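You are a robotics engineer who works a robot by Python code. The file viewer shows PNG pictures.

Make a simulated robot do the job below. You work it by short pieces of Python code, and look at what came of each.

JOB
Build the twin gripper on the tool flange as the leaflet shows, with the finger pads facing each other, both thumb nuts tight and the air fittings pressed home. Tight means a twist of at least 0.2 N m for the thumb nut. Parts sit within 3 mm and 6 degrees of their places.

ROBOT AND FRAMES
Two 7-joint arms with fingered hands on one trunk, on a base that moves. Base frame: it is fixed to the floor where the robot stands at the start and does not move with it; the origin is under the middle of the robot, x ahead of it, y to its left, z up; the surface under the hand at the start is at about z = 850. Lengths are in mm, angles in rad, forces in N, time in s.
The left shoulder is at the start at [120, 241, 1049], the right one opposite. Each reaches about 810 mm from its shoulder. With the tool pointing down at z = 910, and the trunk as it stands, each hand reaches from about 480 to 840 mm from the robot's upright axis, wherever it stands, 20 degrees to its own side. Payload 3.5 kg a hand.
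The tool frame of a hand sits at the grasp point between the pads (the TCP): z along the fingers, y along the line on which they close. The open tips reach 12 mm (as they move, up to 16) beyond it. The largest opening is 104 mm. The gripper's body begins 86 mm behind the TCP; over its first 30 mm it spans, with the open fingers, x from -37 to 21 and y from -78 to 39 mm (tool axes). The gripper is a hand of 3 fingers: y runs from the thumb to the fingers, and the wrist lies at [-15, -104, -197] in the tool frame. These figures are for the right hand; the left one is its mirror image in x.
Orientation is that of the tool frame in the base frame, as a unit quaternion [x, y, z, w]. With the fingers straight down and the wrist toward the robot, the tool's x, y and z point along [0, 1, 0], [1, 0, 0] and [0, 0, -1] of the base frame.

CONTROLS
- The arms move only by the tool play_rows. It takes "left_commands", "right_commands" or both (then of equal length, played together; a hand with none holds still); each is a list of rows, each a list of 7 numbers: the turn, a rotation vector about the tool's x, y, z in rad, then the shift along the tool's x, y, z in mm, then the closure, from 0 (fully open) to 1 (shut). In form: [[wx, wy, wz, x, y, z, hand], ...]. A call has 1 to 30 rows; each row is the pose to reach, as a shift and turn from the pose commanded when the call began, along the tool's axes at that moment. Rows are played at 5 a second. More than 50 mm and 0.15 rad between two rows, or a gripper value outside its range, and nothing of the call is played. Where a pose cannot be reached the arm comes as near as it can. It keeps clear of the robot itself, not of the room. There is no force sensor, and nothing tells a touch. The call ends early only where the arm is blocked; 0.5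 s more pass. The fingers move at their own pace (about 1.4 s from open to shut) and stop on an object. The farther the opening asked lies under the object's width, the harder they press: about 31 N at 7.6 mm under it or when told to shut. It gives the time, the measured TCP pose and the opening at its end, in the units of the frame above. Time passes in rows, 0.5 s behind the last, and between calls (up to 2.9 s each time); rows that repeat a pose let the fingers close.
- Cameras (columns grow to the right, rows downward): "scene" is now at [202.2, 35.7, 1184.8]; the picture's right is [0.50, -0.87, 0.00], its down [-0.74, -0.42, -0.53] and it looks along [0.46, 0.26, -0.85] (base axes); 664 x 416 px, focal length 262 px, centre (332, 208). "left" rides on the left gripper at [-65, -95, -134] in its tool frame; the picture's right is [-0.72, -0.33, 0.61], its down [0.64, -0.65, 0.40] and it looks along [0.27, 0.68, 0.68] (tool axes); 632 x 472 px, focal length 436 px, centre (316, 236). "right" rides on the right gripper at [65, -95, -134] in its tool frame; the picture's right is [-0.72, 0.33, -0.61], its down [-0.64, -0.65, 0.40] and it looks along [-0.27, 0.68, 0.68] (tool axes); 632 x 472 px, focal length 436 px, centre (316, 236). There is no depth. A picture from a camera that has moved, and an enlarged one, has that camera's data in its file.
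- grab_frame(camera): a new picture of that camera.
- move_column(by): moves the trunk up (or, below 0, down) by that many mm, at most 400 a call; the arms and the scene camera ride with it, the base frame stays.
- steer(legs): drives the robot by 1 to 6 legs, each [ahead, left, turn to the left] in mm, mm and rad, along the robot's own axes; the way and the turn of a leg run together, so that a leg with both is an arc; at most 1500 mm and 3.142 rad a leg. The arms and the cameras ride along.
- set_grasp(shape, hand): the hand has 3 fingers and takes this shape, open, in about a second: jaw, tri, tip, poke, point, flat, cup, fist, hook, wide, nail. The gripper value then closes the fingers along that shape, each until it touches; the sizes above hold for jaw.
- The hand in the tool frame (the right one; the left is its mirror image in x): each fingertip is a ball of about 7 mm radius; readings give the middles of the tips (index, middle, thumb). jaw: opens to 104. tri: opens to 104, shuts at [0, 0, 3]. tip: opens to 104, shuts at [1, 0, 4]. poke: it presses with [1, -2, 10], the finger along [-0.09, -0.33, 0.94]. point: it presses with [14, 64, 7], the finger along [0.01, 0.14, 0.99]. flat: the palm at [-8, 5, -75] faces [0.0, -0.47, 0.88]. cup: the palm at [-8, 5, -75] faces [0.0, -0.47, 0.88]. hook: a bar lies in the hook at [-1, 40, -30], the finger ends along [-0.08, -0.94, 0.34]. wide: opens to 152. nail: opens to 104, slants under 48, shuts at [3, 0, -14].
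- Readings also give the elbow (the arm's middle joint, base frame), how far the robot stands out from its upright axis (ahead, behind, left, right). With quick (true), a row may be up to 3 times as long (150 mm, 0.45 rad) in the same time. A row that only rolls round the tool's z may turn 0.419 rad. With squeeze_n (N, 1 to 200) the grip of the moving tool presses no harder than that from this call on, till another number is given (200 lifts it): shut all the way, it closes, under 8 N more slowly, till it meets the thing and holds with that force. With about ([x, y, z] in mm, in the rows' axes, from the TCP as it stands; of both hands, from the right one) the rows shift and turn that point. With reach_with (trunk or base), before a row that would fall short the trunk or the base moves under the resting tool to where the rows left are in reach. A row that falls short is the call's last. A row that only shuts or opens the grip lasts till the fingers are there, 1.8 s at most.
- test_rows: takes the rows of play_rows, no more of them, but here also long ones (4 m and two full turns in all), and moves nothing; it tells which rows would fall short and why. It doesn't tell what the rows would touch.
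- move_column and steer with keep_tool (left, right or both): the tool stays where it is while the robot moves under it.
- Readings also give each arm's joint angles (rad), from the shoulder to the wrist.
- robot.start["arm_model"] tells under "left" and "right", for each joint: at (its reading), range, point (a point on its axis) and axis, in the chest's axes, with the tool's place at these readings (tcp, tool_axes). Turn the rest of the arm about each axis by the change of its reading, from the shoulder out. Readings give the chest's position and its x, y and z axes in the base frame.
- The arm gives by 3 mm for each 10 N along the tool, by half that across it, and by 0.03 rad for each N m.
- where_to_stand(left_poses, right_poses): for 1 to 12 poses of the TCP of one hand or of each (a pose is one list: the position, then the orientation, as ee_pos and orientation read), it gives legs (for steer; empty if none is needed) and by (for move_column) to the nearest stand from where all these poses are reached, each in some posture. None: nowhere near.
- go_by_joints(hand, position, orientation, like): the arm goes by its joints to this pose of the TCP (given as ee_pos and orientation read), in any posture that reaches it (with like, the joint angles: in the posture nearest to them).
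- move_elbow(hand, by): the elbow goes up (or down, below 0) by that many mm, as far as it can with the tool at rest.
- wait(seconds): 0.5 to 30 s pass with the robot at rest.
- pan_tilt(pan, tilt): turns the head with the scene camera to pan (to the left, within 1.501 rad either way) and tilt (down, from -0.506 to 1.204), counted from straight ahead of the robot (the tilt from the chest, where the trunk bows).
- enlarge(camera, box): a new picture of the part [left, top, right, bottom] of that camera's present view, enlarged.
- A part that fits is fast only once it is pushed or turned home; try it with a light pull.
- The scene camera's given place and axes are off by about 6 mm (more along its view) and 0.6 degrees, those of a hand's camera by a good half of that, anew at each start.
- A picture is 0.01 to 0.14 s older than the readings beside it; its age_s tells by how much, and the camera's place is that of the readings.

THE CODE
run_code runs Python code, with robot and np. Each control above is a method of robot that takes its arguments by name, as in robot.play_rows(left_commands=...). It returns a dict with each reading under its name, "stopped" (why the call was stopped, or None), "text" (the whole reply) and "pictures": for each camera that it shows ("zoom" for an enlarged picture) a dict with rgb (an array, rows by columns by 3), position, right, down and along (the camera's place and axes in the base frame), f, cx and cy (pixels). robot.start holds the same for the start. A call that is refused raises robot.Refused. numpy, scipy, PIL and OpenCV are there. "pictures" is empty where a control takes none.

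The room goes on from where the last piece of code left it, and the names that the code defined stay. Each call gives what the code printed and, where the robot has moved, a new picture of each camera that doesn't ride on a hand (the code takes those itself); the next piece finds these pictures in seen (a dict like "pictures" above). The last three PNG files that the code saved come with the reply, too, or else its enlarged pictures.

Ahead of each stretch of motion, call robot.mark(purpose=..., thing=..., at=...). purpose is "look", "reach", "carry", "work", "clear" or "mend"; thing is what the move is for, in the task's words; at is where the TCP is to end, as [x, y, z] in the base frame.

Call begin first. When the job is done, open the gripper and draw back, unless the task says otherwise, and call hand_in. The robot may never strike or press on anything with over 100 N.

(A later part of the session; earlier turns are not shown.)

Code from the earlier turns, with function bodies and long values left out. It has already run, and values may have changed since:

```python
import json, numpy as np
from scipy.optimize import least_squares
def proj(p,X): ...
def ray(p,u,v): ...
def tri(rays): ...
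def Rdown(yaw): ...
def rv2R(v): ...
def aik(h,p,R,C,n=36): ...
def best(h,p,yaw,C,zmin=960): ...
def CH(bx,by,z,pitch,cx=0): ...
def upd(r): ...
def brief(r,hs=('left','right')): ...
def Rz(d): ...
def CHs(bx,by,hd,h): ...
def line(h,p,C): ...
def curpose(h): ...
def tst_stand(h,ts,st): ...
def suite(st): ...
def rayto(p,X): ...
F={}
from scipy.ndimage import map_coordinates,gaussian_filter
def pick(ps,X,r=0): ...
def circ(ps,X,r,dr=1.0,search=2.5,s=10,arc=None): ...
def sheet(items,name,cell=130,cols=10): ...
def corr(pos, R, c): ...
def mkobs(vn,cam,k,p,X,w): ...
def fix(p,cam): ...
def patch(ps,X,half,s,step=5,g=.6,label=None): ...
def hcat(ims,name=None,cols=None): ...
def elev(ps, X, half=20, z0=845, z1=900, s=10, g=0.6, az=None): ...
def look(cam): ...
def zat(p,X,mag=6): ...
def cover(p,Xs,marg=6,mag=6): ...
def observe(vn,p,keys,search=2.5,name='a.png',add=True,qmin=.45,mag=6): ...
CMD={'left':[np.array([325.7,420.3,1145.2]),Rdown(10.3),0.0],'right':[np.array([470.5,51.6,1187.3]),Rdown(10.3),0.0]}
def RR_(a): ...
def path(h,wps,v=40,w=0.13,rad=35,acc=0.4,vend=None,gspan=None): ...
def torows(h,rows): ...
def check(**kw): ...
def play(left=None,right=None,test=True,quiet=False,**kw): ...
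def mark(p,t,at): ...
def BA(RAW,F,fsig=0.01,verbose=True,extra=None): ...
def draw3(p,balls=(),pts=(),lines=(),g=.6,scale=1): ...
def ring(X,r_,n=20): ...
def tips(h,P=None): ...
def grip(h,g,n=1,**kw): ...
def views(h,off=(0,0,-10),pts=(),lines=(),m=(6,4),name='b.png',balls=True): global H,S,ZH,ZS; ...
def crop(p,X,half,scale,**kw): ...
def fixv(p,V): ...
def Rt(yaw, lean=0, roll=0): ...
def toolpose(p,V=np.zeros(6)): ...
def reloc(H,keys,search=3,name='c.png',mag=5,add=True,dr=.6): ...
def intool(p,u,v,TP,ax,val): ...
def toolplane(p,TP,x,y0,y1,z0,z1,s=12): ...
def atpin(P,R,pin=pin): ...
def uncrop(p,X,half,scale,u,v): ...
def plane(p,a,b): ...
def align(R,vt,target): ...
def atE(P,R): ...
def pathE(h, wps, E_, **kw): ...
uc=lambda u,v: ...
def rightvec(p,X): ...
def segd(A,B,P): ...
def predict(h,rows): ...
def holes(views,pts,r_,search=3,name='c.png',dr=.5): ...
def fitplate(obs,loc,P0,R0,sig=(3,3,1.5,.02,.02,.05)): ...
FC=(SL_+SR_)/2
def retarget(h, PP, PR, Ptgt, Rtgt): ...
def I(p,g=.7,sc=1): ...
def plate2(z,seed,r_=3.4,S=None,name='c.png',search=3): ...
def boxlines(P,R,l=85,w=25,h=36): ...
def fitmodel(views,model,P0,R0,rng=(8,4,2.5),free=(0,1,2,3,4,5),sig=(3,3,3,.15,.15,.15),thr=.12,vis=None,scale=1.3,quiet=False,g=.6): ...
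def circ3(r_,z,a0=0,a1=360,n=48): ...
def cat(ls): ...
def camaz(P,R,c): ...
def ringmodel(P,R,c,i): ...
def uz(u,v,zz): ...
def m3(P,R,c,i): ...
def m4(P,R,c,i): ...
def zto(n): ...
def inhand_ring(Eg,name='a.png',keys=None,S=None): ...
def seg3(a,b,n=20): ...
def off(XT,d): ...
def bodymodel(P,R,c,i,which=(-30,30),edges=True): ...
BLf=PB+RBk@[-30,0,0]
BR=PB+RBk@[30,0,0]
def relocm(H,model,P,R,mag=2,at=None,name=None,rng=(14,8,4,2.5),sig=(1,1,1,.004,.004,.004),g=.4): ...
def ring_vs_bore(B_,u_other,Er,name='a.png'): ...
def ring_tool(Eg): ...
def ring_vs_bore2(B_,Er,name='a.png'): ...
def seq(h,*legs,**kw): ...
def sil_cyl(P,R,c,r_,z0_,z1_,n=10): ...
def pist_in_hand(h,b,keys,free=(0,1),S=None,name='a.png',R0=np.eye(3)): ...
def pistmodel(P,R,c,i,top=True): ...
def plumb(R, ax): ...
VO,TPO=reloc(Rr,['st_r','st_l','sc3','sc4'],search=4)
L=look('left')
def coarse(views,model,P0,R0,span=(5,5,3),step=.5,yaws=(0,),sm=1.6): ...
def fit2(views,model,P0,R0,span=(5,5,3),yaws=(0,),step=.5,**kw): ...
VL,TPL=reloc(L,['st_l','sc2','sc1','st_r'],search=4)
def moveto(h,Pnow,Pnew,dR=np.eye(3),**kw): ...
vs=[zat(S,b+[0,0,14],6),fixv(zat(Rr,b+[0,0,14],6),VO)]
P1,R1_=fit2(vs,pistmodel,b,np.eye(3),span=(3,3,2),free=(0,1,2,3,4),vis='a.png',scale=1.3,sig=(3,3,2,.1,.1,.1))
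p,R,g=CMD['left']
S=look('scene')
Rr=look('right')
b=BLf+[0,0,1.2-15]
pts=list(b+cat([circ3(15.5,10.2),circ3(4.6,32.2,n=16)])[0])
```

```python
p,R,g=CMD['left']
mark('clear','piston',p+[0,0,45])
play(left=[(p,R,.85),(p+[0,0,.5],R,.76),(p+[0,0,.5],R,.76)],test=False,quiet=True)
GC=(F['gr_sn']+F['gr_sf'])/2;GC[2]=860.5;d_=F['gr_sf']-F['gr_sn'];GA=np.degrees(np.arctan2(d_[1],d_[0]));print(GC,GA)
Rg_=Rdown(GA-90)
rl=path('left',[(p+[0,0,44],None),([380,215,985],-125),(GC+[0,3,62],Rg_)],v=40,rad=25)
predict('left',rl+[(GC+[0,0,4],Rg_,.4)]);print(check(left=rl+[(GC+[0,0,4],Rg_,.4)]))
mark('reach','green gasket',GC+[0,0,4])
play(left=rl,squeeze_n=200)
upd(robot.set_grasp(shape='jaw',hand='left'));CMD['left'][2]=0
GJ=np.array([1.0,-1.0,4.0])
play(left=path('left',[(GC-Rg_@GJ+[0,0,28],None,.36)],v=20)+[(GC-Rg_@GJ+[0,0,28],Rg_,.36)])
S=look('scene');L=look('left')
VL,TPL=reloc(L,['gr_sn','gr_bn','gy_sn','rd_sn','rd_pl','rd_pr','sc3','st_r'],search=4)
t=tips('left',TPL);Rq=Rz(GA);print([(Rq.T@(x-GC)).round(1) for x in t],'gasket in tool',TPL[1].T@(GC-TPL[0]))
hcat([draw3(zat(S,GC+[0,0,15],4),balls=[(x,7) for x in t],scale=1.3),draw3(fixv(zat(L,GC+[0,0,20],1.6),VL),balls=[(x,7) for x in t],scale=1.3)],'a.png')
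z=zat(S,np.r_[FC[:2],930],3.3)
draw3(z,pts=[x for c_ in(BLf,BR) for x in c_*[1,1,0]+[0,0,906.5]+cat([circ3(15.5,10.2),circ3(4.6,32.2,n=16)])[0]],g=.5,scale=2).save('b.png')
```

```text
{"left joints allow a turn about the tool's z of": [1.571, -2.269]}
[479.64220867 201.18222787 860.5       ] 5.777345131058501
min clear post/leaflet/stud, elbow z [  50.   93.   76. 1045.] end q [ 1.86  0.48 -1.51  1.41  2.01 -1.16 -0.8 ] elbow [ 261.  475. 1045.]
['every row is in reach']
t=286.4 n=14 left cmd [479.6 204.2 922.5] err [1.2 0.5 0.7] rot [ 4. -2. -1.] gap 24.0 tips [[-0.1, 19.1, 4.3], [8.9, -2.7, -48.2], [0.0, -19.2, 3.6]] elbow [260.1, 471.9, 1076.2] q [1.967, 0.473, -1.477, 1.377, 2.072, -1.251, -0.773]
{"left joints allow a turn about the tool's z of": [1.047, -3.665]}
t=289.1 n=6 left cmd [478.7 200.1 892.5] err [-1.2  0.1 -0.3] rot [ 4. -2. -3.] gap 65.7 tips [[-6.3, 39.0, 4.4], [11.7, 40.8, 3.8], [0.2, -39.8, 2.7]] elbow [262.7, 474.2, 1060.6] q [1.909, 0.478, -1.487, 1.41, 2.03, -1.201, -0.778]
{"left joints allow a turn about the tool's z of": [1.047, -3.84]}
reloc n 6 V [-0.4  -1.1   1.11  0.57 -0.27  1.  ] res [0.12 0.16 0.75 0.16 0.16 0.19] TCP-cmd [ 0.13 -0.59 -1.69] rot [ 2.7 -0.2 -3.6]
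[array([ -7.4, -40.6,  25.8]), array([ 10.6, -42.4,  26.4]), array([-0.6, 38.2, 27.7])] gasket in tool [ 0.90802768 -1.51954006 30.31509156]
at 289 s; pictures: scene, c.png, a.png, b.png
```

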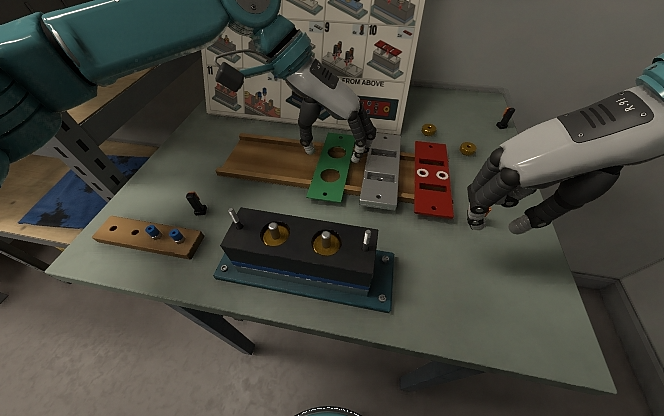

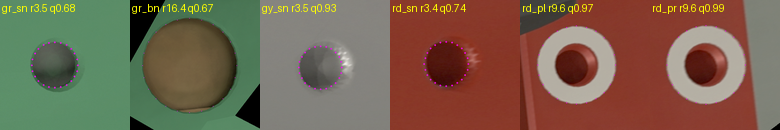

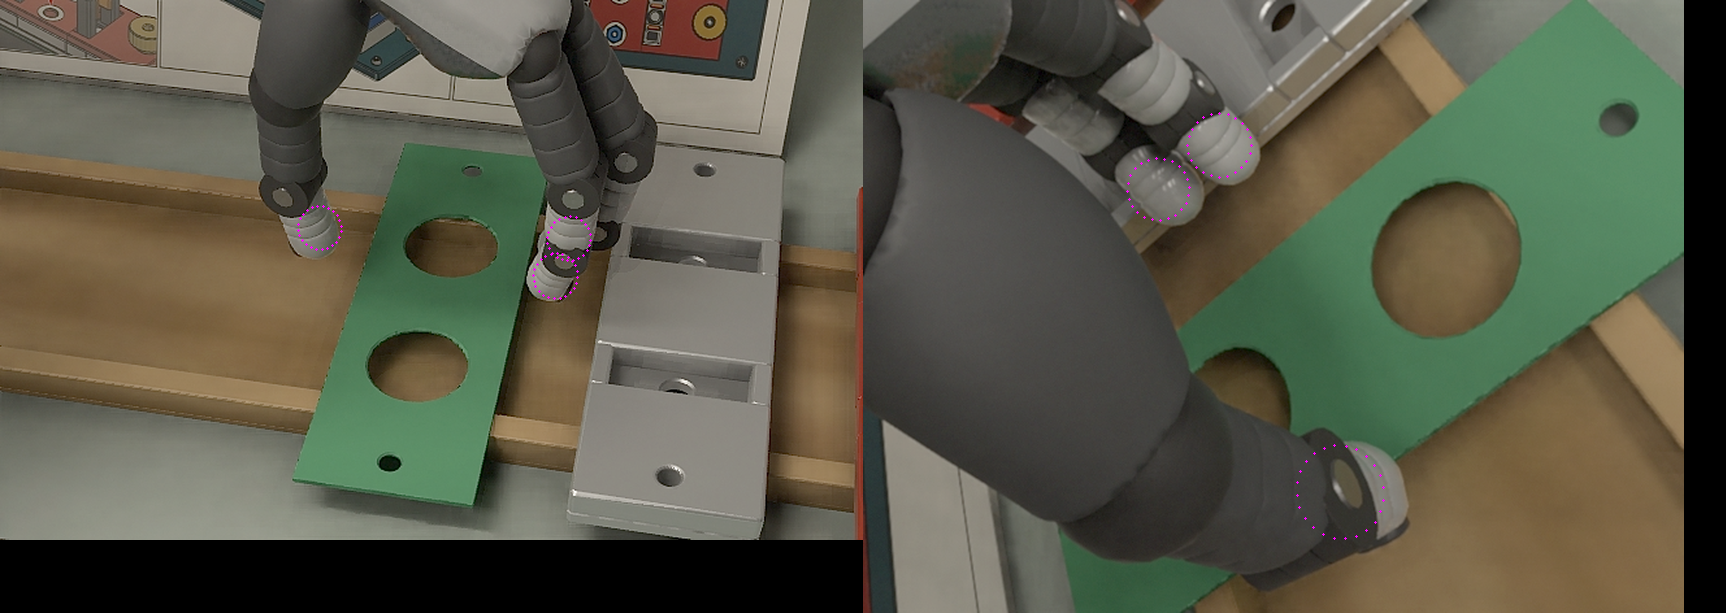

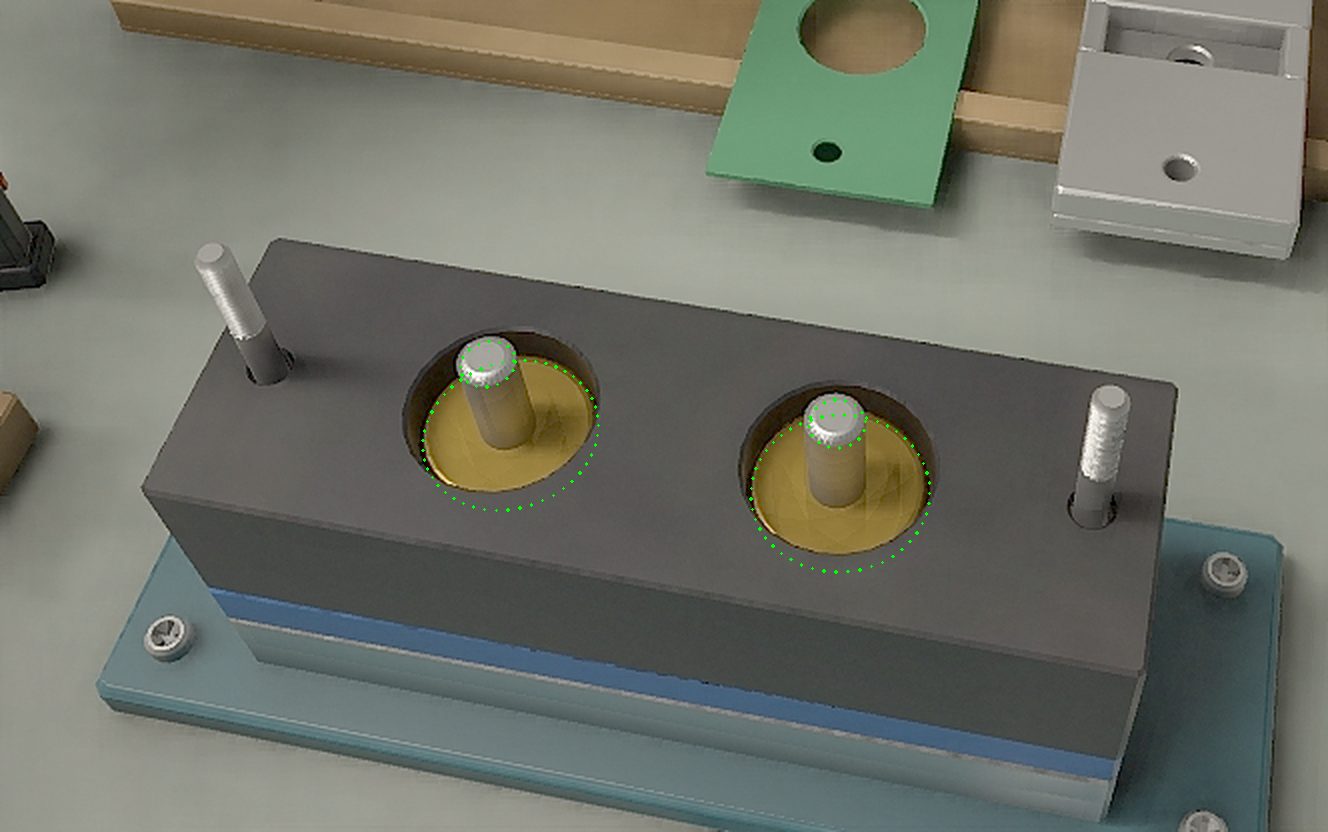

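```python
p,R,g=CMD['left']
play(left=path('left',[(p+[0,.4,-25.2],None,.38)],v=9,vend=1.5))
L=look('left');VL,TPL=reloc(L,['gr_sn','gr_bn','gy_sn','rd_sn','rd_pl','rd_pr'],search=4,name=None)
print('gasket in tool',TPL[1].T@(GC-TPL[0]))
S=look('scene')
hcat([draw3(zat(S,GC,5),scale=1.3),draw3(fixv(zat(L,GC,1.6),VL),scale=1.3)],'a.png')
```

```text
t=290.6 n=6 left cmd [478.7 200.5 867.3] err [-0.   0.1  0.7] rot [ 2. -4. -3.] gap 65.1 tips [[-6.3, 39.0, 4.4], [11.6, 37.7, 3.6], [0.2, -39.8, 2.7]] elbow [260.6, 477.6, 1046.3] q [1.885, 0.485, -1.525, 1.421, 2.026, -1.148, -0.801]
{"left joints allow a turn about the tool's z of": [1.222, -3.84]}
reloc n 6 V [-0.37 -0.78 -0.18  0.61 -1.1   0.22] res [0.06 0.06 1.39 0.07 0.14 0.16] TCP-cmd [ 0.53 -0.82 -0.64] rot [ 2.4 -2.7 -3.3]
gasket in tool [ 0.49532295 -1.46321009  6.16273087]
at 291 s; pictures: scene, a.png
```

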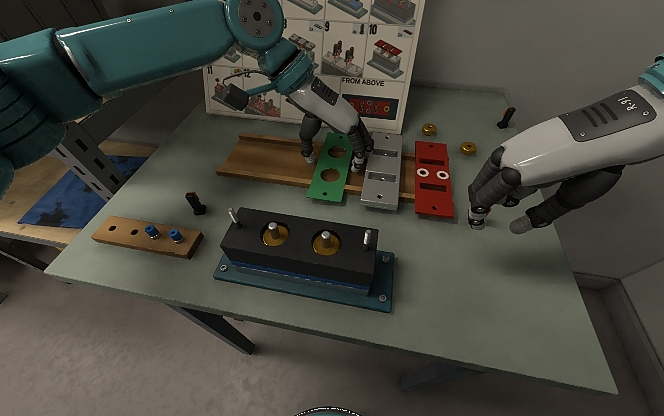

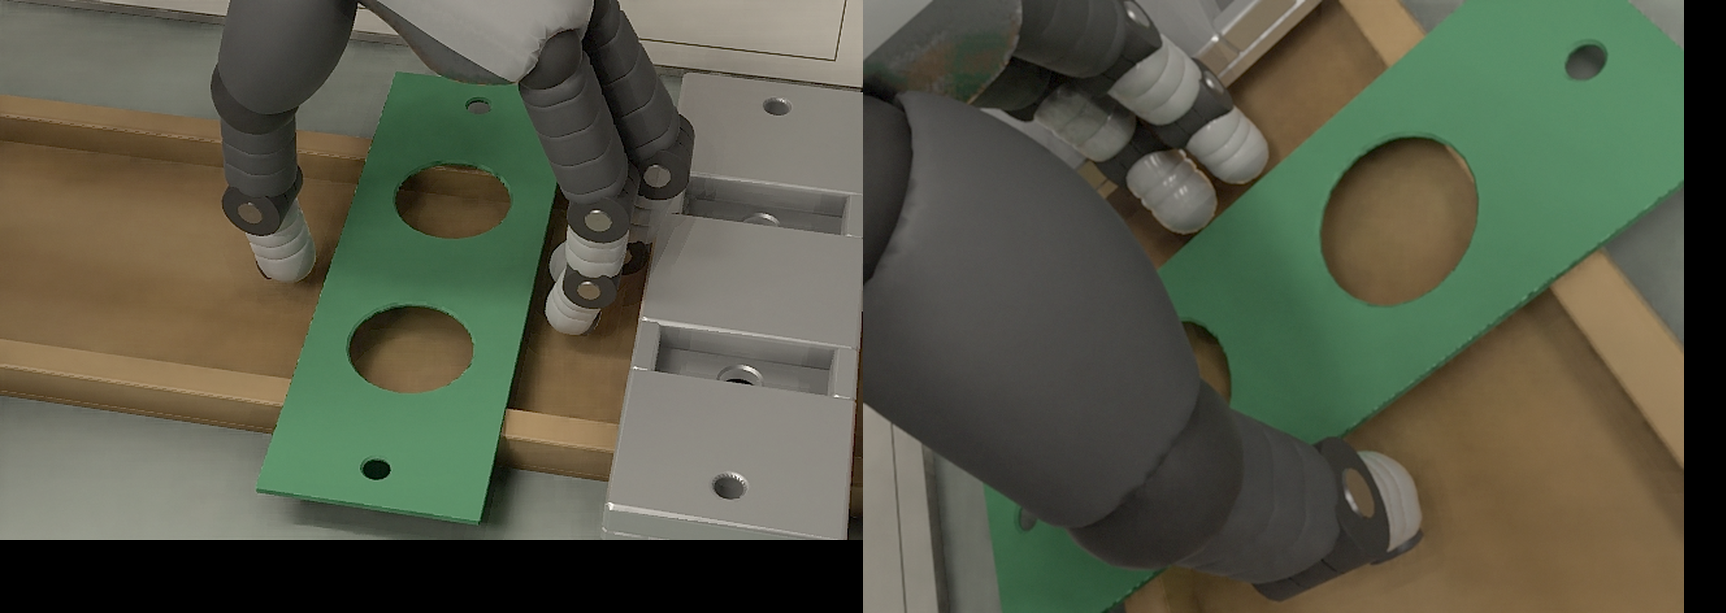

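```python
p,R,g=CMD['left'];p2=p+[0,0,-2.0]
play(left=[(p2,R,.4),(p2,R,.4),(p2,R,1),(p2,R,1),(p2,R,1)],test=False,squeeze_n=8)
def platemodel(L_=85,W_=28,holes_=((-73,3.4),(73,3.4),(-30,16.2),(30,16.2)),zh=-.3,th=2):
    def m(P,R,c,i):
        cl=R.T@(c-P);Ls=[off(circ3(r_,zh,n=16 if r_<6 else 40),[u,0,0]) for u,r_ in holes_]
        for s in(-1,1):
            zz=-.2 if s*cl[1]<W_ else -th+.2;Ls.append(seg3([-L_+4,s*W_,zz],[L_-4,s*W_,zz],30))
            zz=-.2 if s*cl[0]<L_ else -th+.2;Ls.append(seg3([s*L_,-W_+3,zz],[s*L_,W_-3,zz],14))
        return cat(Ls)
    return m
GM=platemodel()
def plate_fit(model,P0,R0,keys,name='a.png',span=(3,3,3),useR=False,mag=3.0,yaws=(0,)):
    S=look('scene');L=look('left');VL,TP=reloc(L,keys,search=4,name=None)
    vs=[zat(S,P0,mag),fixv(L,VL)]
    if useR: vs.append(fixv(zat(look('right'),P0,2),VO))
    P,R=fit2(vs,model,P0,R0,span=span,yaws=yaws,step=1,rng=(6,4,2.5),vis=name,scale=1.3 if len(vs)==2 else .95,sig=(3,3,3,.1,.1,.1))
    print('in tool',(TP[1].T@(P-TP[0])).round(2),'normal',(TP[1].T@R[:,2]).round(3),'long',(TP[1].T@R[:,0]).round(3));return P,R,TP
plate_fit(GM,GC+[0,0,1],Rz(GA),['rd_sn','rd_pl','rd_pr'],name=None)
mark('carry','green gasket',np.r_[FC[:2],934])
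play(left=path('left',[(p2+[0,0,20],None)],v=7))
PG,RG,TP=plate_fit(GM,GC+[0,0,21],Rz(GA),['rd_sn','rd_pl','rd_pr'])
```

```text
t=292.2 n=5 left cmd [478.7 200.5 865.3] err [ 1.1  1.1 -1.2] rot [ 4. -4. -3.] gap 45.6 tips [[-5.7, 29.1, 4.1], [11.4, 30.7, 3.2], [0.3, -28.3, 3.1]] elbow [262.0, 477.2, 1050.1] q [1.881, 0.483, -1.527, 1.421, 2.023, -1.148, -0.801]
{"left joints allow a turn about the tool's z of": [1.222, -3.84]}
reloc n 3 V [-0.82 -1.08  0.62  0.19 -0.28  0.18] res [0.17 0.11 0.08] TCP-cmd [ 0.4  -0.55 -1.  ] rot [ 3.  -2.1 -4. ]
fit P [479.61 197.28 869.72] d [-3.04 -0.9   5.22] rot deg [-13.26   1.89  -2.36] inl [0.56, 0.44]
in tool [ 0.21  2.67 -5.43] normal [ 0.062 -0.227 -0.972] long [0.998 0.043 0.053]
t=293.7 n=5 left cmd [478.7 200.5 885.3] err [-0.7 -0.1 -0.2] rot [ 4. -4. -3.] gap 20.6 tips [[-6.1, 13.1, 3.0], [11.1, 15.8, 4.0], [-1.2, -11.4, 0.5]] elbow [259.5, 476.2, 1058.2] q [1.909, 0.482, -1.506, 1.415, 2.035, -1.182, -0.784]
{"left joints allow a turn about the tool's z of": [1.222, -3.84]}
reloc n 3 V [-0.36 -0.24  0.51  0.06 -0.19  0.22] res [0.16 0.05 0.1 ] TCP-cmd [-0.01 -0.95 -1.04] rot [ 4.5 -2.5 -2.7]
fit P [477.21 204.11 884.73] d [-0.43 -0.07  2.23] rot deg [-2.88  0.17  1.12] inl [0.19, 0.1]
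in tool [-1.07 -4.7  -0.45] normal [ 0.01  -0.054 -0.998] long [ 1.    -0.022  0.012]
at 294 s; pictures: scene, a.png
```

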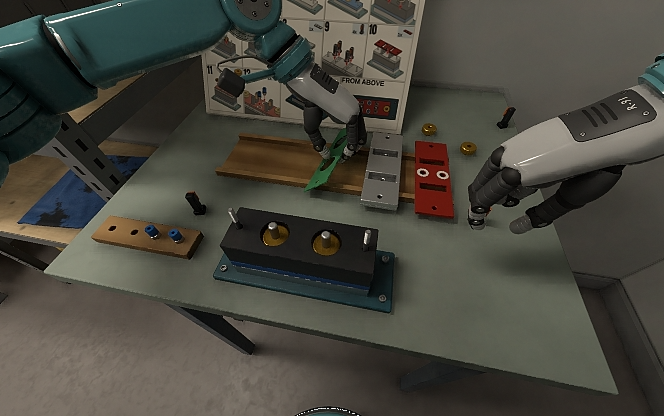

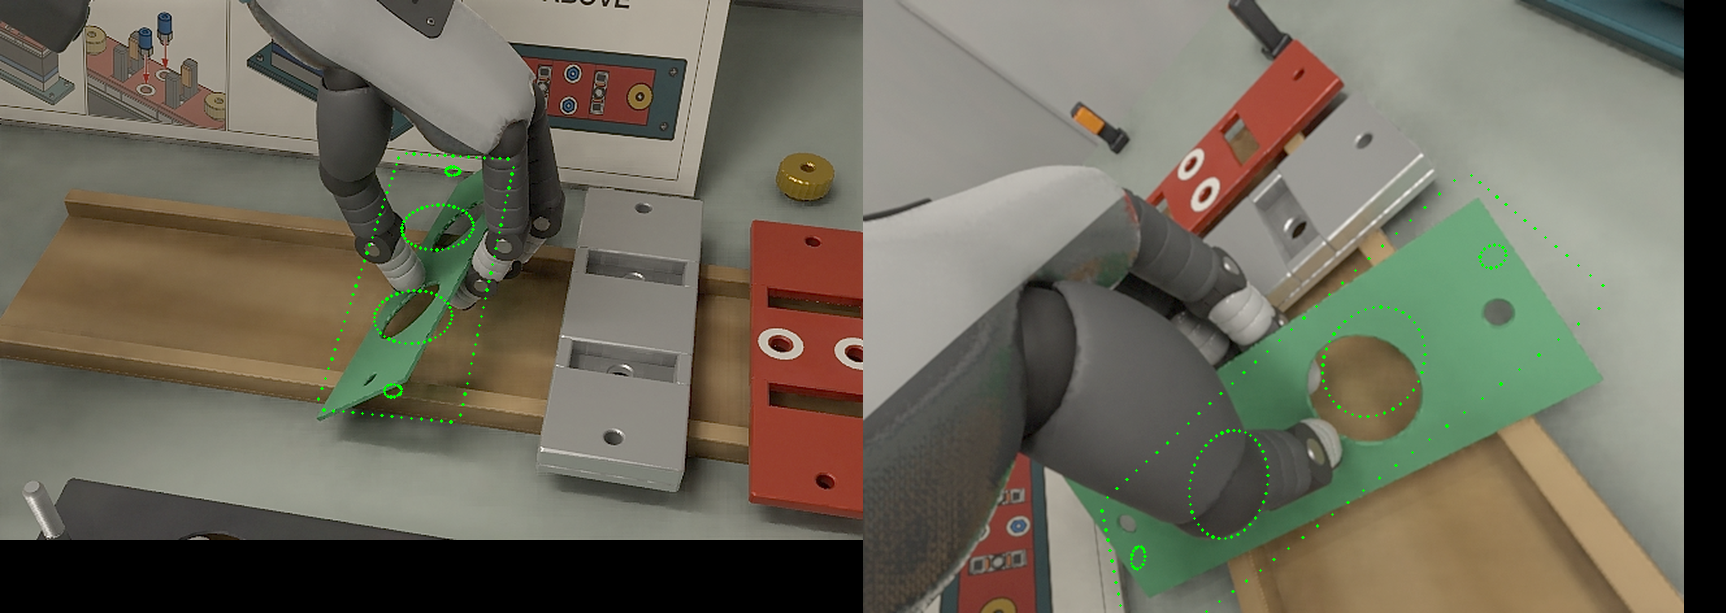

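```python
S=look('scene');L=look('left');Rr=look('right')
hcat([I(zat(S,GC+[0,0,20],3.3),.6,1.3),I(L,.6,1.3)],'a.png')
```

```text
at 294 s; pictures: a.png
```

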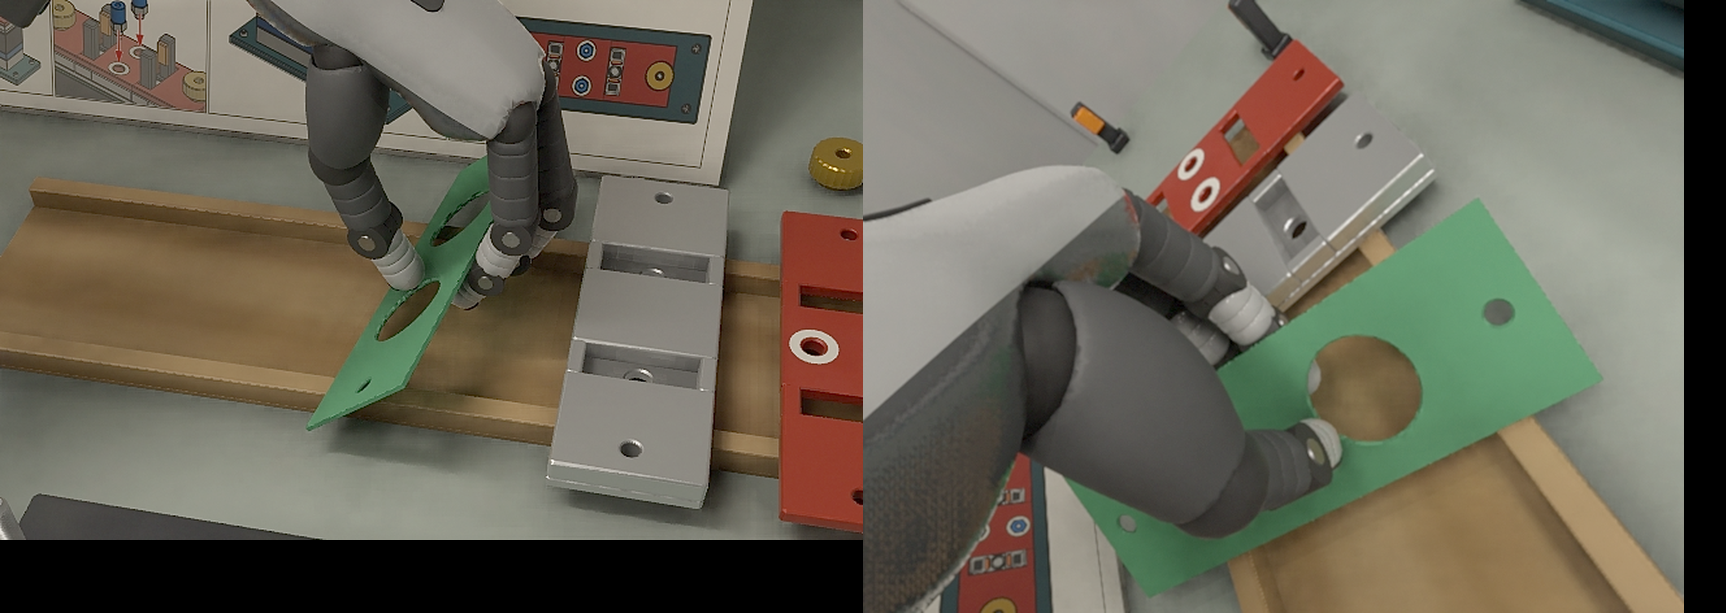

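```python
VL,TP=reloc(L,['rd_sn','rd_pl','rd_pr'],search=4,name=None);Lc=fixv(L,VL);zs=zat(S,GC+[0,0,20],3.3)
Ps={}
for k,(a,b) in {'sn':((363,386),(1498-863,312)),'c1':((307,430),(1601-863,380)),'c2':((404,387),(1478-863,199))}.items():
    X,e=tri([ray(zs,a[0]/1.3,a[1]/1.3),ray(Lc,b[0]/1.3,b[1]/1.3)]);Ps[k]=X;print(k,X.round(1),np.round(e,2))
o,d=ray(Lc,(1127-863)/1.3,523/1.3);ts=np.linspace(150,300,1500);Q=o+ts[:,None]*d;dist=np.abs(np.linalg.norm(Q-Ps['sn'],axis=1)-146);sf=Q[dist.argmin()];print(sf)
ex=(sf-Ps['sn'])/146;ey=Ps['c1']-Ps['c2'];ey-=ex*(ex@ey);ey/=np.linalg.norm(ey);R0=np.stack([ex,ey,np.cross(ex,ey)],1);P0=(sf+Ps['sn'])/2
PG,RG=fitmodel([zs,Lc],GM,P0,R0,rng=(6,4,2.5),vis='a.png',scale=1.3,sig=(3,3,3,.1,.1,.1))
EG=TP[1].T@(PG-TP[0]);RGt=TP[1].T@RG;print(EG.round(2));print(RGt.round(3))
print('tips in gasket frame',[(RG.T@(x-PG)).round(1) for x in tips('left',TP)])
```

```text
reloc n 3 V [-0.36 -0.23  0.53  0.06 -0.2   0.25] res [0.17 0.06 0.11] TCP-cmd [ 0.   -0.96 -1.05] rot [ 4.5 -2.6 -2.7]
sn [411.9 207.7 880.5] [0.25 0.25]
c1 [402.3 228.1 859.9] [0.08 0.08]
c2 [399.2 187.7 898.5] [0.06 0.06]
[557.43022254 196.74079175 880.2843053 ]
fit P [484.9  202.55 880.1 ] d [ 0.25  0.34 -0.3 ] rot deg [-0.32 -0.04  0.19] inl [0.66, 0.5]
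[ 6.41 -2.39  4.17]
[[ 0.985  0.119  0.12 ]
 [ 0.169 -0.707 -0.686]
 [ 0.003  0.697 -0.717]]
tips in gasket frame [array([ -9.7, -13.3, -11.3]), array([  7.7, -12.4, -11.8]), array([-9. ,  2.9,  7.9])]
at 294 s; pictures: a.png
```

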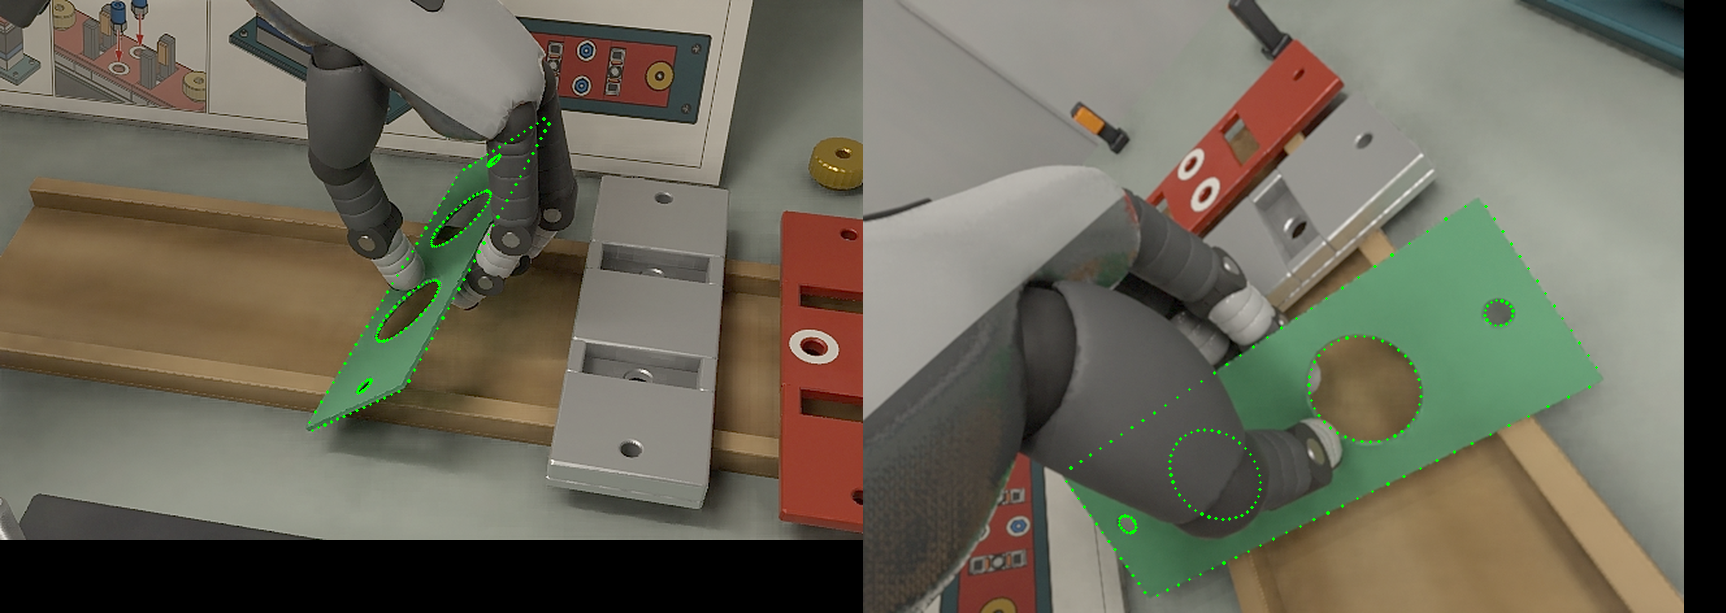

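```python
Tg=np.r_[FC[:2],962.]
def bestR(h,p,R,C,zmin=930):
    r=[x for x in aik(h,p,R,C,36) if x[2][2]>zmin and x[1][5]<0 and (abs(x[3][1])>190 or x[3][0]>200)]
    return max(r,key=lambda x:x[0]) if r else None
for st in [(-73,54,10.3,-10),(-73,54,10.3,70),(-73,54,10.3,150),(-73,54,10.3,250),(-73,54,-10,150),(-73,54,-20,50),(-50,-50,10,100),(-73,54,30,100)]:
    C=CHs(*st);print(st)
    for yaw in (5.8,185.8):
        s=''
        for roll in (40,55,65,75,85):
            for ip in (0,):
                b=bestR('left',Tg,Rt(yaw,0,roll),C);s+=f" {roll}:"+('  - ' if b is None else f"{b[0]:.2f}")
        print('   yaw',yaw,s)
print(Rt(5.8,0,80).round(2))
```

```text
(-73, 54, 10.3, -10)
   yaw 5.8  40:0.48 55:0.44 65:0.34 75:0.28 85:0.16
   yaw 185.8  40:0.31 55:0.13 65:0.02 75:  -  85:  - 
(-73, 54, 10.3, 70)
   yaw 5.8  40:0.57 55:0.56 65:0.46 75:0.37 85:0.22
   yaw 185.8  40:0.28 55:0.10 65:0.00 75:  -  85:  - 
(-73, 54, 10.3, 150)
   yaw 5.8  40:0.65 55:0.59 65:0.51 75:0.41 85:0.23
   yaw 185.8  40:0.36 55:0.18 65:0.10 75:0.05 85:0.05
(-73, 54, 10.3, 250)
   yaw 5.8  40:0.71 55:0.59 65:0.50 75:0.30 85:  - 
   yaw 185.8  40:0.58 55:0.42 65:0.35 75:0.34 85:0.36
(-73, 54, -10, 150)
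   yaw 5.8  40:0.29 55:0.51 65:0.55 75:0.51 85:0.41
   yaw 185.8  40:0.02 55:  -  65:  -  75:  -  85:  - 
(-73, 54, -20, 50)
   yaw 5.8  40:0.03 55:0.21 65:0.32 75:0.43 85:0.38
   yaw 185.8  40:  -  55:  -  65:  -  75:  -  85:  - 
(-50, -50, 10, 100)
   yaw 5.8  40:0.42 55:0.55 65:0.43 75:0.33 85:0.23
   yaw 185.8  40:0.08 55:  -  65:  -  75:  -  85:  - 
(-73, 54, 30, 100)
   yaw 5.8  40:0.37 55:0.25 65:0.13 75:  -  85:  - 
   yaw 185.8  40:0.40 55:0.42 65:0.31 75:0.22 85:0.17
[[-0.1   0.17 -0.98]
 [ 0.99  0.02 -0.1 ]
 [ 0.   -0.98 -0.17]]
at 294 s; pictures: none, as the robot has not moved
```

```python
p,R,g=CMD['left']
mark('mend','green gasket',p+[0,0,28])
play(left=path('left',[(p+[0,0,28],None)],v=3.5))
S=look('scene');L=look('left')
hcat([I(zat(S,GC+[0,0,45],3.3),.6,1.3),I(L,.6,1.3)],'a.png')
```

```text
t=296.2 n=10 left cmd [478.7 200.5 913.3] err [-0.4  1.2 -0.6] rot [ 4. -2. -3.] gap 7.0 tips [[-4.8, 8.0, 3.3], [11.2, 8.6, 4.1], [-1.4, -4.7, 1.0]] elbow [262.0, 472.2, 1067.7] q [1.955, 0.473, -1.492, 1.393, 2.066, -1.225, -0.773]
{"left joints allow a turn about the tool's z of": [1.047, -3.665]}
at 296 s; pictures: scene, a.png
```

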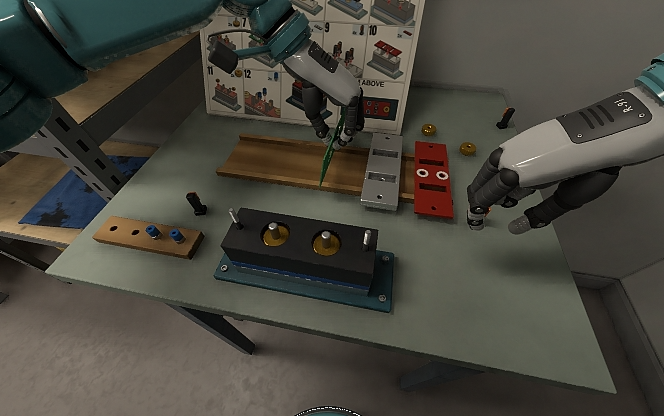

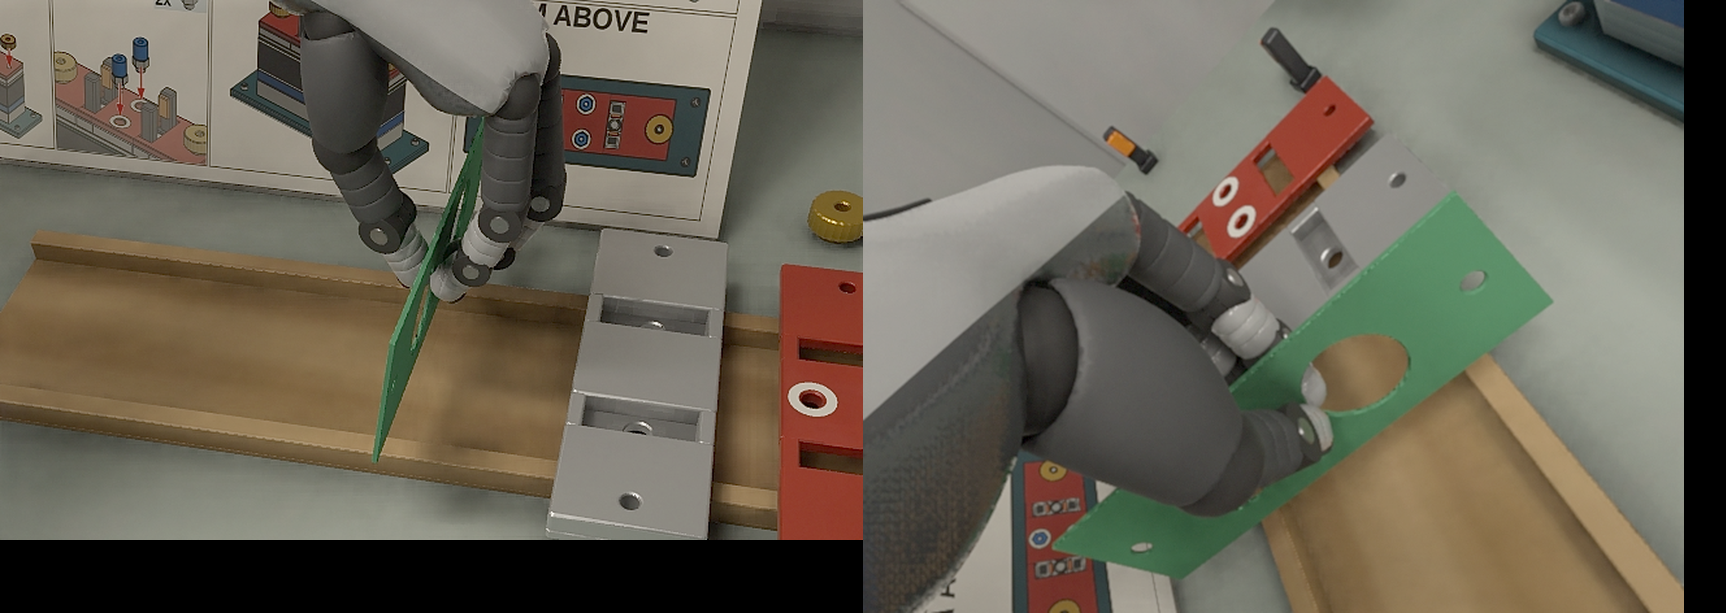

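```python
S=look('scene');L=look('left');Rr=look('right')
VL,TP=reloc(L,['rd_sn','rd_pl','rd_pr'],search=4,name=None);Lc=fixv(L,VL);zs=zat(S,GC+[0,0,45],3.3)
def pnp(p,uv,loc,P0,R0):
    o=least_squares(lambda x:(proj(p,P0+x[:3]+np.array(loc)@(rv2R(x[3:])@R0).T)-uv).ravel(),np.zeros(6));print('pnp res',np.abs(o.fun).max().round(2));return P0+o.x[:3],rv2R(o.x[3:])@R0
uv=(np.array([[1474,281],[1142,548],[1454,192],[1553,300],[1053,548],[1182,578]])-[863,0])/1.3
loc=[[-73,0,0],[73,0,0],[-85,-28,0],[-85,28,0],[85,-28,0],[85,28,0]]
P0,R0=pnp(Lc,uv,loc,PG+[0,0,28],rv2R(-.5*RG[:,0])@RG)
PG,RG=fitmodel([zs,Lc],GM,P0,R0,rng=(5,3,2.5),vis='a.png',scale=1.3,sig=(3,3,3,.1,.1,.1))
EG=TP[1].T@(PG-TP[0]);RGt=TP[1].T@RG;print(EG.round(2));print(RGt.round(3))
print('tips in gasket frame',[(RG.T@(x-PG)).round(1) for x in tips('left',TP)])
```

```text
reloc n 3 V [ 0.37 -0.62 -0.01  0.21  0.05  0.16] res [0.06 0.02 0.06] TCP-cmd [ 0.27 -0.58 -0.83] rot [ 5.1 -2.6 -3.6]
pnp res 1.18
fit P [485.66 200.87 905.77] d [-0.07 -0.   -0.34] rot deg [-1.01 -0.33  0.18] inl [0.32, 0.43]
[ 6.68 -0.29  6.72]
[[ 0.997 -0.054  0.045]
 [ 0.039 -0.113 -0.993]
 [ 0.058  0.992 -0.111]]
tips in gasket frame [array([-11.3,  -3.7,  -8.4]), array([ 4.7, -3.8, -8.3]), array([-8.6, -4.7,  4.6])]
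at 296 s; pictures: a.png
```

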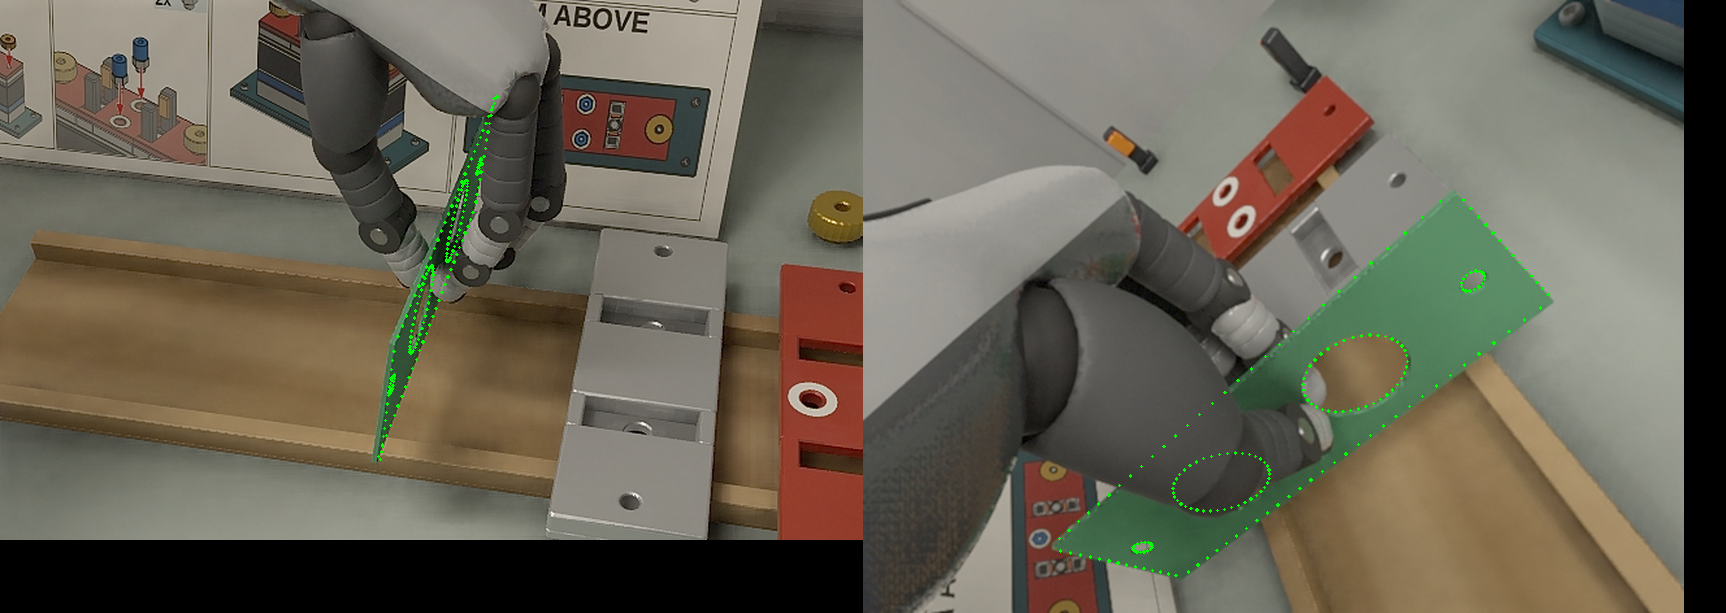

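```python
p,R,g=CMD['left'];ug=RG[:,0]*[1,1,0]
dn=path('left',[(p+[0,0,-16.8],None)],v=7,vend=1.5)
p1=dn[-1][0];p2=p+ug*4+[0,0,-.5]
rows=dn+[(p1,R,.93),(p1,R,.93),(p1,R,.93)]+[(p1+(p2-p1)*s,R,.93) for s in(.15,.45,.8,1,1)]
play(left=rows,test=False)
S=look('scene');L=look('left')
hcat([I(zat(S,GC+[0,0,35],3.3),.6,1.3),I(L,.6,1.3)],'a.png')
```

```text
t=298.9 n=13 left cmd [482.7 200.7 912.8] err [-0.6  0.1 -0.1] rot [ 2. -2. -3.] gap 8.0 tips [[-6.1, 8.5, 3.0], [11.2, 8.6, 4.1], [-0.6, -6.0, 0.8]] elbow [263.4, 469.8, 1069.3] q [1.944, 0.461, -1.478, 1.37, 2.058, -1.237, -0.782]
{"left joints allow a turn about the tool's z of": [1.047, -3.665]}
at 299 s; pictures: scene, a.png
```

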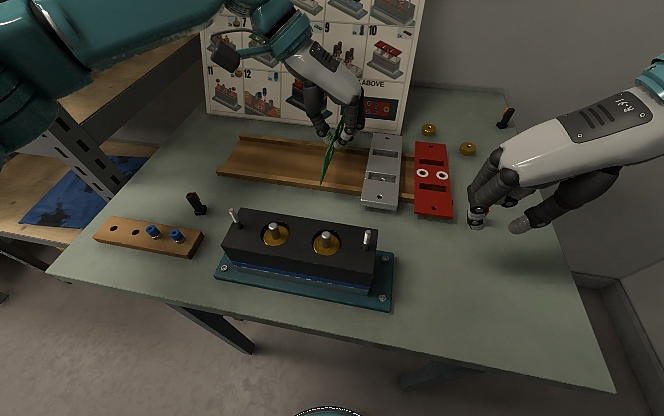

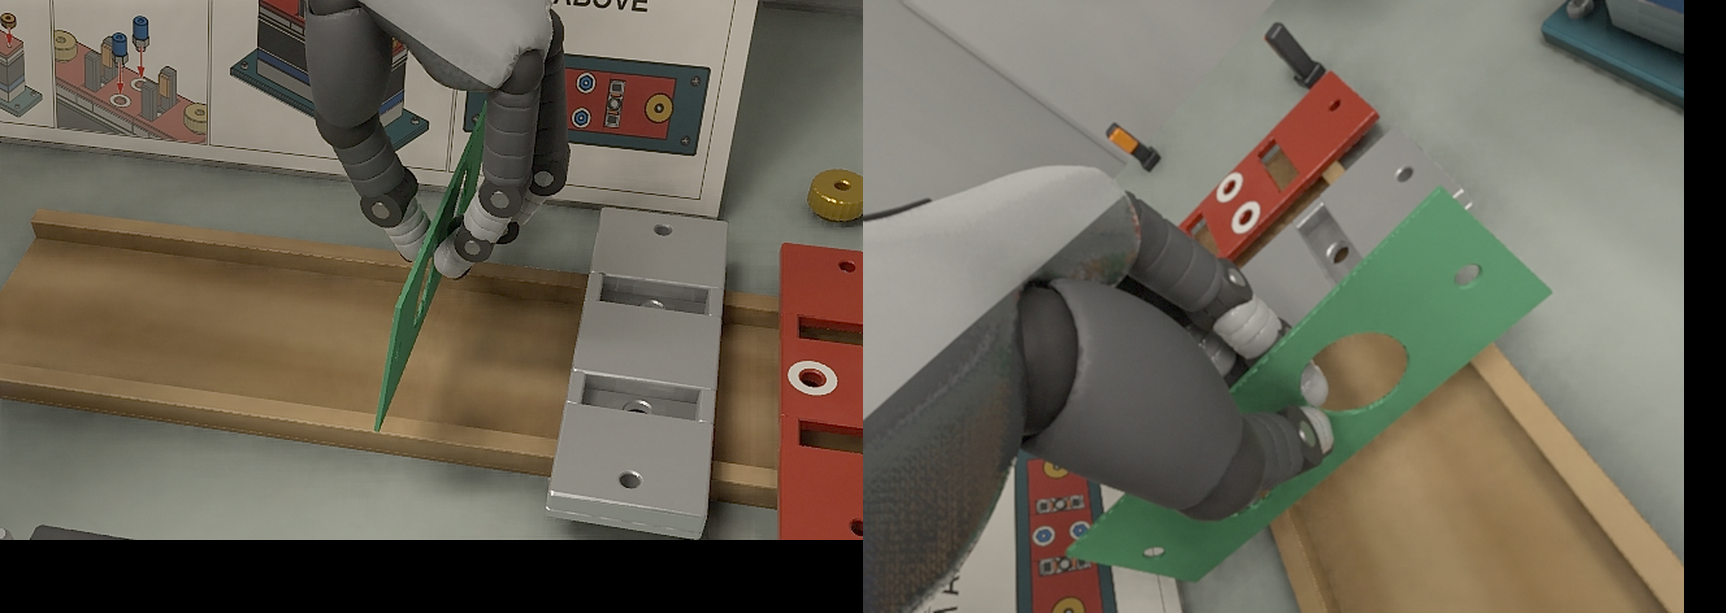

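```python
p,R,g=CMD['left']
dn=path('left',[(p+[0,0,-16.0],None)],v=7,vend=1.5);p1=dn[-1][0]
play(left=dn+[(p1,R,.86),(p1,R,.86)],test=False)
S=look('scene');L=look('left')
hcat([I(zat(S,GC+[0,0,30],3.3),.6,1.3),I(L,.6,1.3)],'a.png')
```

```text
t=300.9 n=7 left cmd [482.7 200.7 896.8] err [-1.  -0.   0.4] rot [ 4. -4. -3.] gap 14.4 tips [[-5.8, 11.3, 3.4], [11.2, 13.6, 4.0], [-0.2, -9.5, 0.9]] elbow [264.9, 471.1, 1060.7] q [1.915, 0.466, -1.484, 1.382, 2.037, -1.213, -0.789]
{"left joints allow a turn about the tool's z of": [1.047, -3.665]}
at 301 s; pictures: scene, a.png
```

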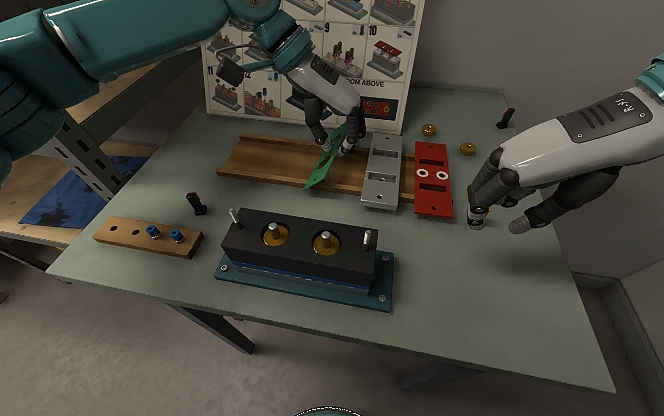

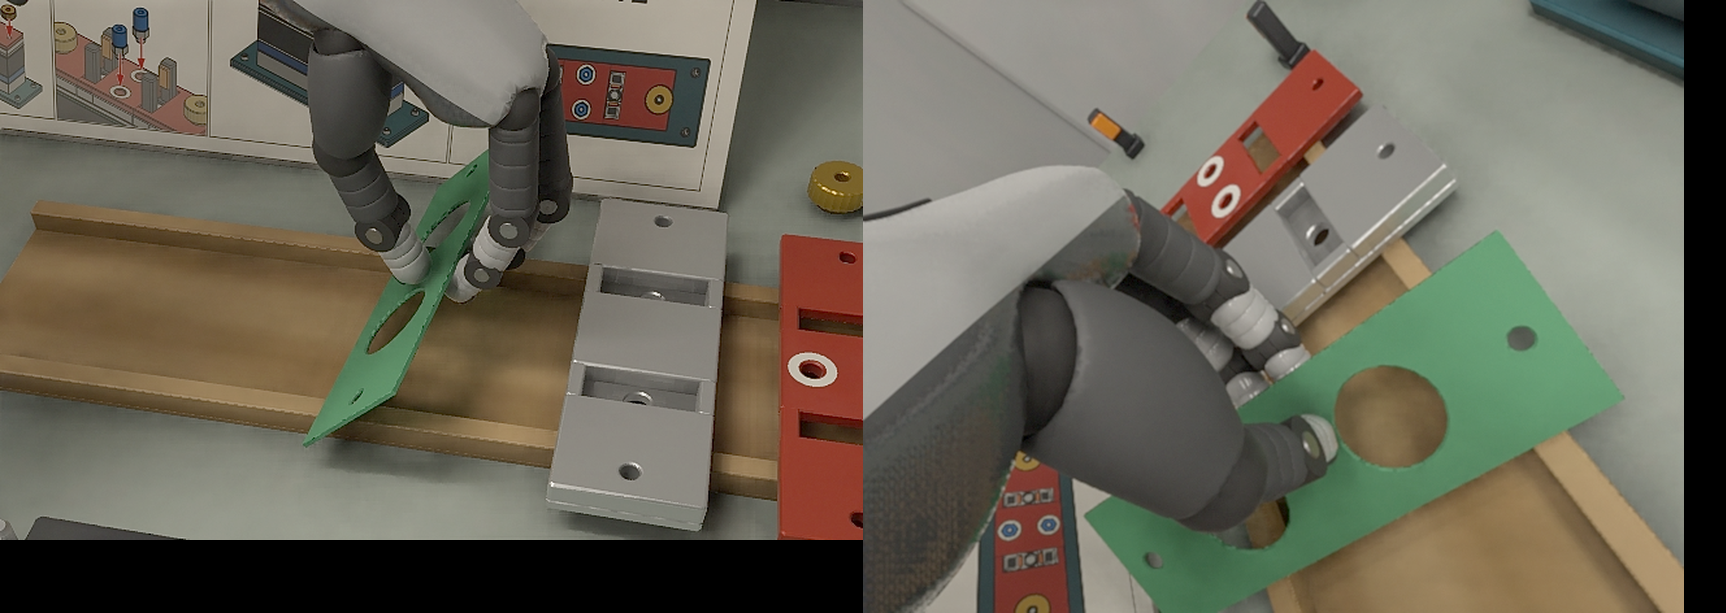

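```python
S=look('scene');L=look('left')
VL,TP=reloc(L,['rd_sn','rd_pl','rd_pr'],search=4,name=None);Lc=fixv(L,VL);zs=zat(S,GC+[0,0,30],3.3)
uv=(np.array([[1522,339],[1153,561],[1497,231],[1624,398],[1085,515]])-[863,0])/1.3
loc=[[-73,0,0],[73,0,0],[-85,-28,0],[-85,28,0],[85,-28,0]]
P0,R0=pnp(Lc,uv,loc,PG-[0,0,25],rv2R(.6*RG[:,0])@RG)
PG,RG=fitmodel([zs,Lc],GM,P0,R0,rng=(8,5,3,2.5),vis='a.png',scale=1.3,sig=(3,3,3,.1,.1,.1))
EG=TP[1].T@(PG-TP[0]);RGt=TP[1].T@RG;print(EG.round(2));print(RGt.round(3),RG.round(3))
print('tips in gasket frame',[(RG.T@(x-PG)).round(1) for x in tips('left',TP)],'low edge',PG+RG@[0,28,-2],'top edge',PG+RG@[0,-28,-2],TP[0])
```

```text
reloc n 3 V [ 0.4  -0.8   0.8   0.16  0.09  0.15] res [0.12 0.09 0.05] TCP-cmd [ 0.03 -0.45 -1.13] rot [ 2.6 -3.7 -4.3]
pnp res 1.13
fit P [489.   211.15 880.35] d [-0.11  0.64  0.86] rot deg [-2.26  0.81 -0.5 ] inl [0.54, 0.53]
[  7.19 -10.19  15.37]
[[ 0.993  0.075  0.087]
 [ 0.115 -0.675 -0.729]
 [ 0.004  0.734 -0.679]] [[ 1.     0.013  0.014]
 [-0.019  0.681  0.732]
 [-0.    -0.732  0.681]]
tips in gasket frame [array([-10.5, -24.3,  -8.7]), array([  6.7, -24.1,  -9.3]), array([ -7.3, -11.6,   8.7])] low edge [489.32530173 228.74153603 858.47935311] top edge [488.61640563 190.62117206 899.49563423] [482.76601503 200.27050941 895.66943889]
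at 301 s; pictures: a.png
```

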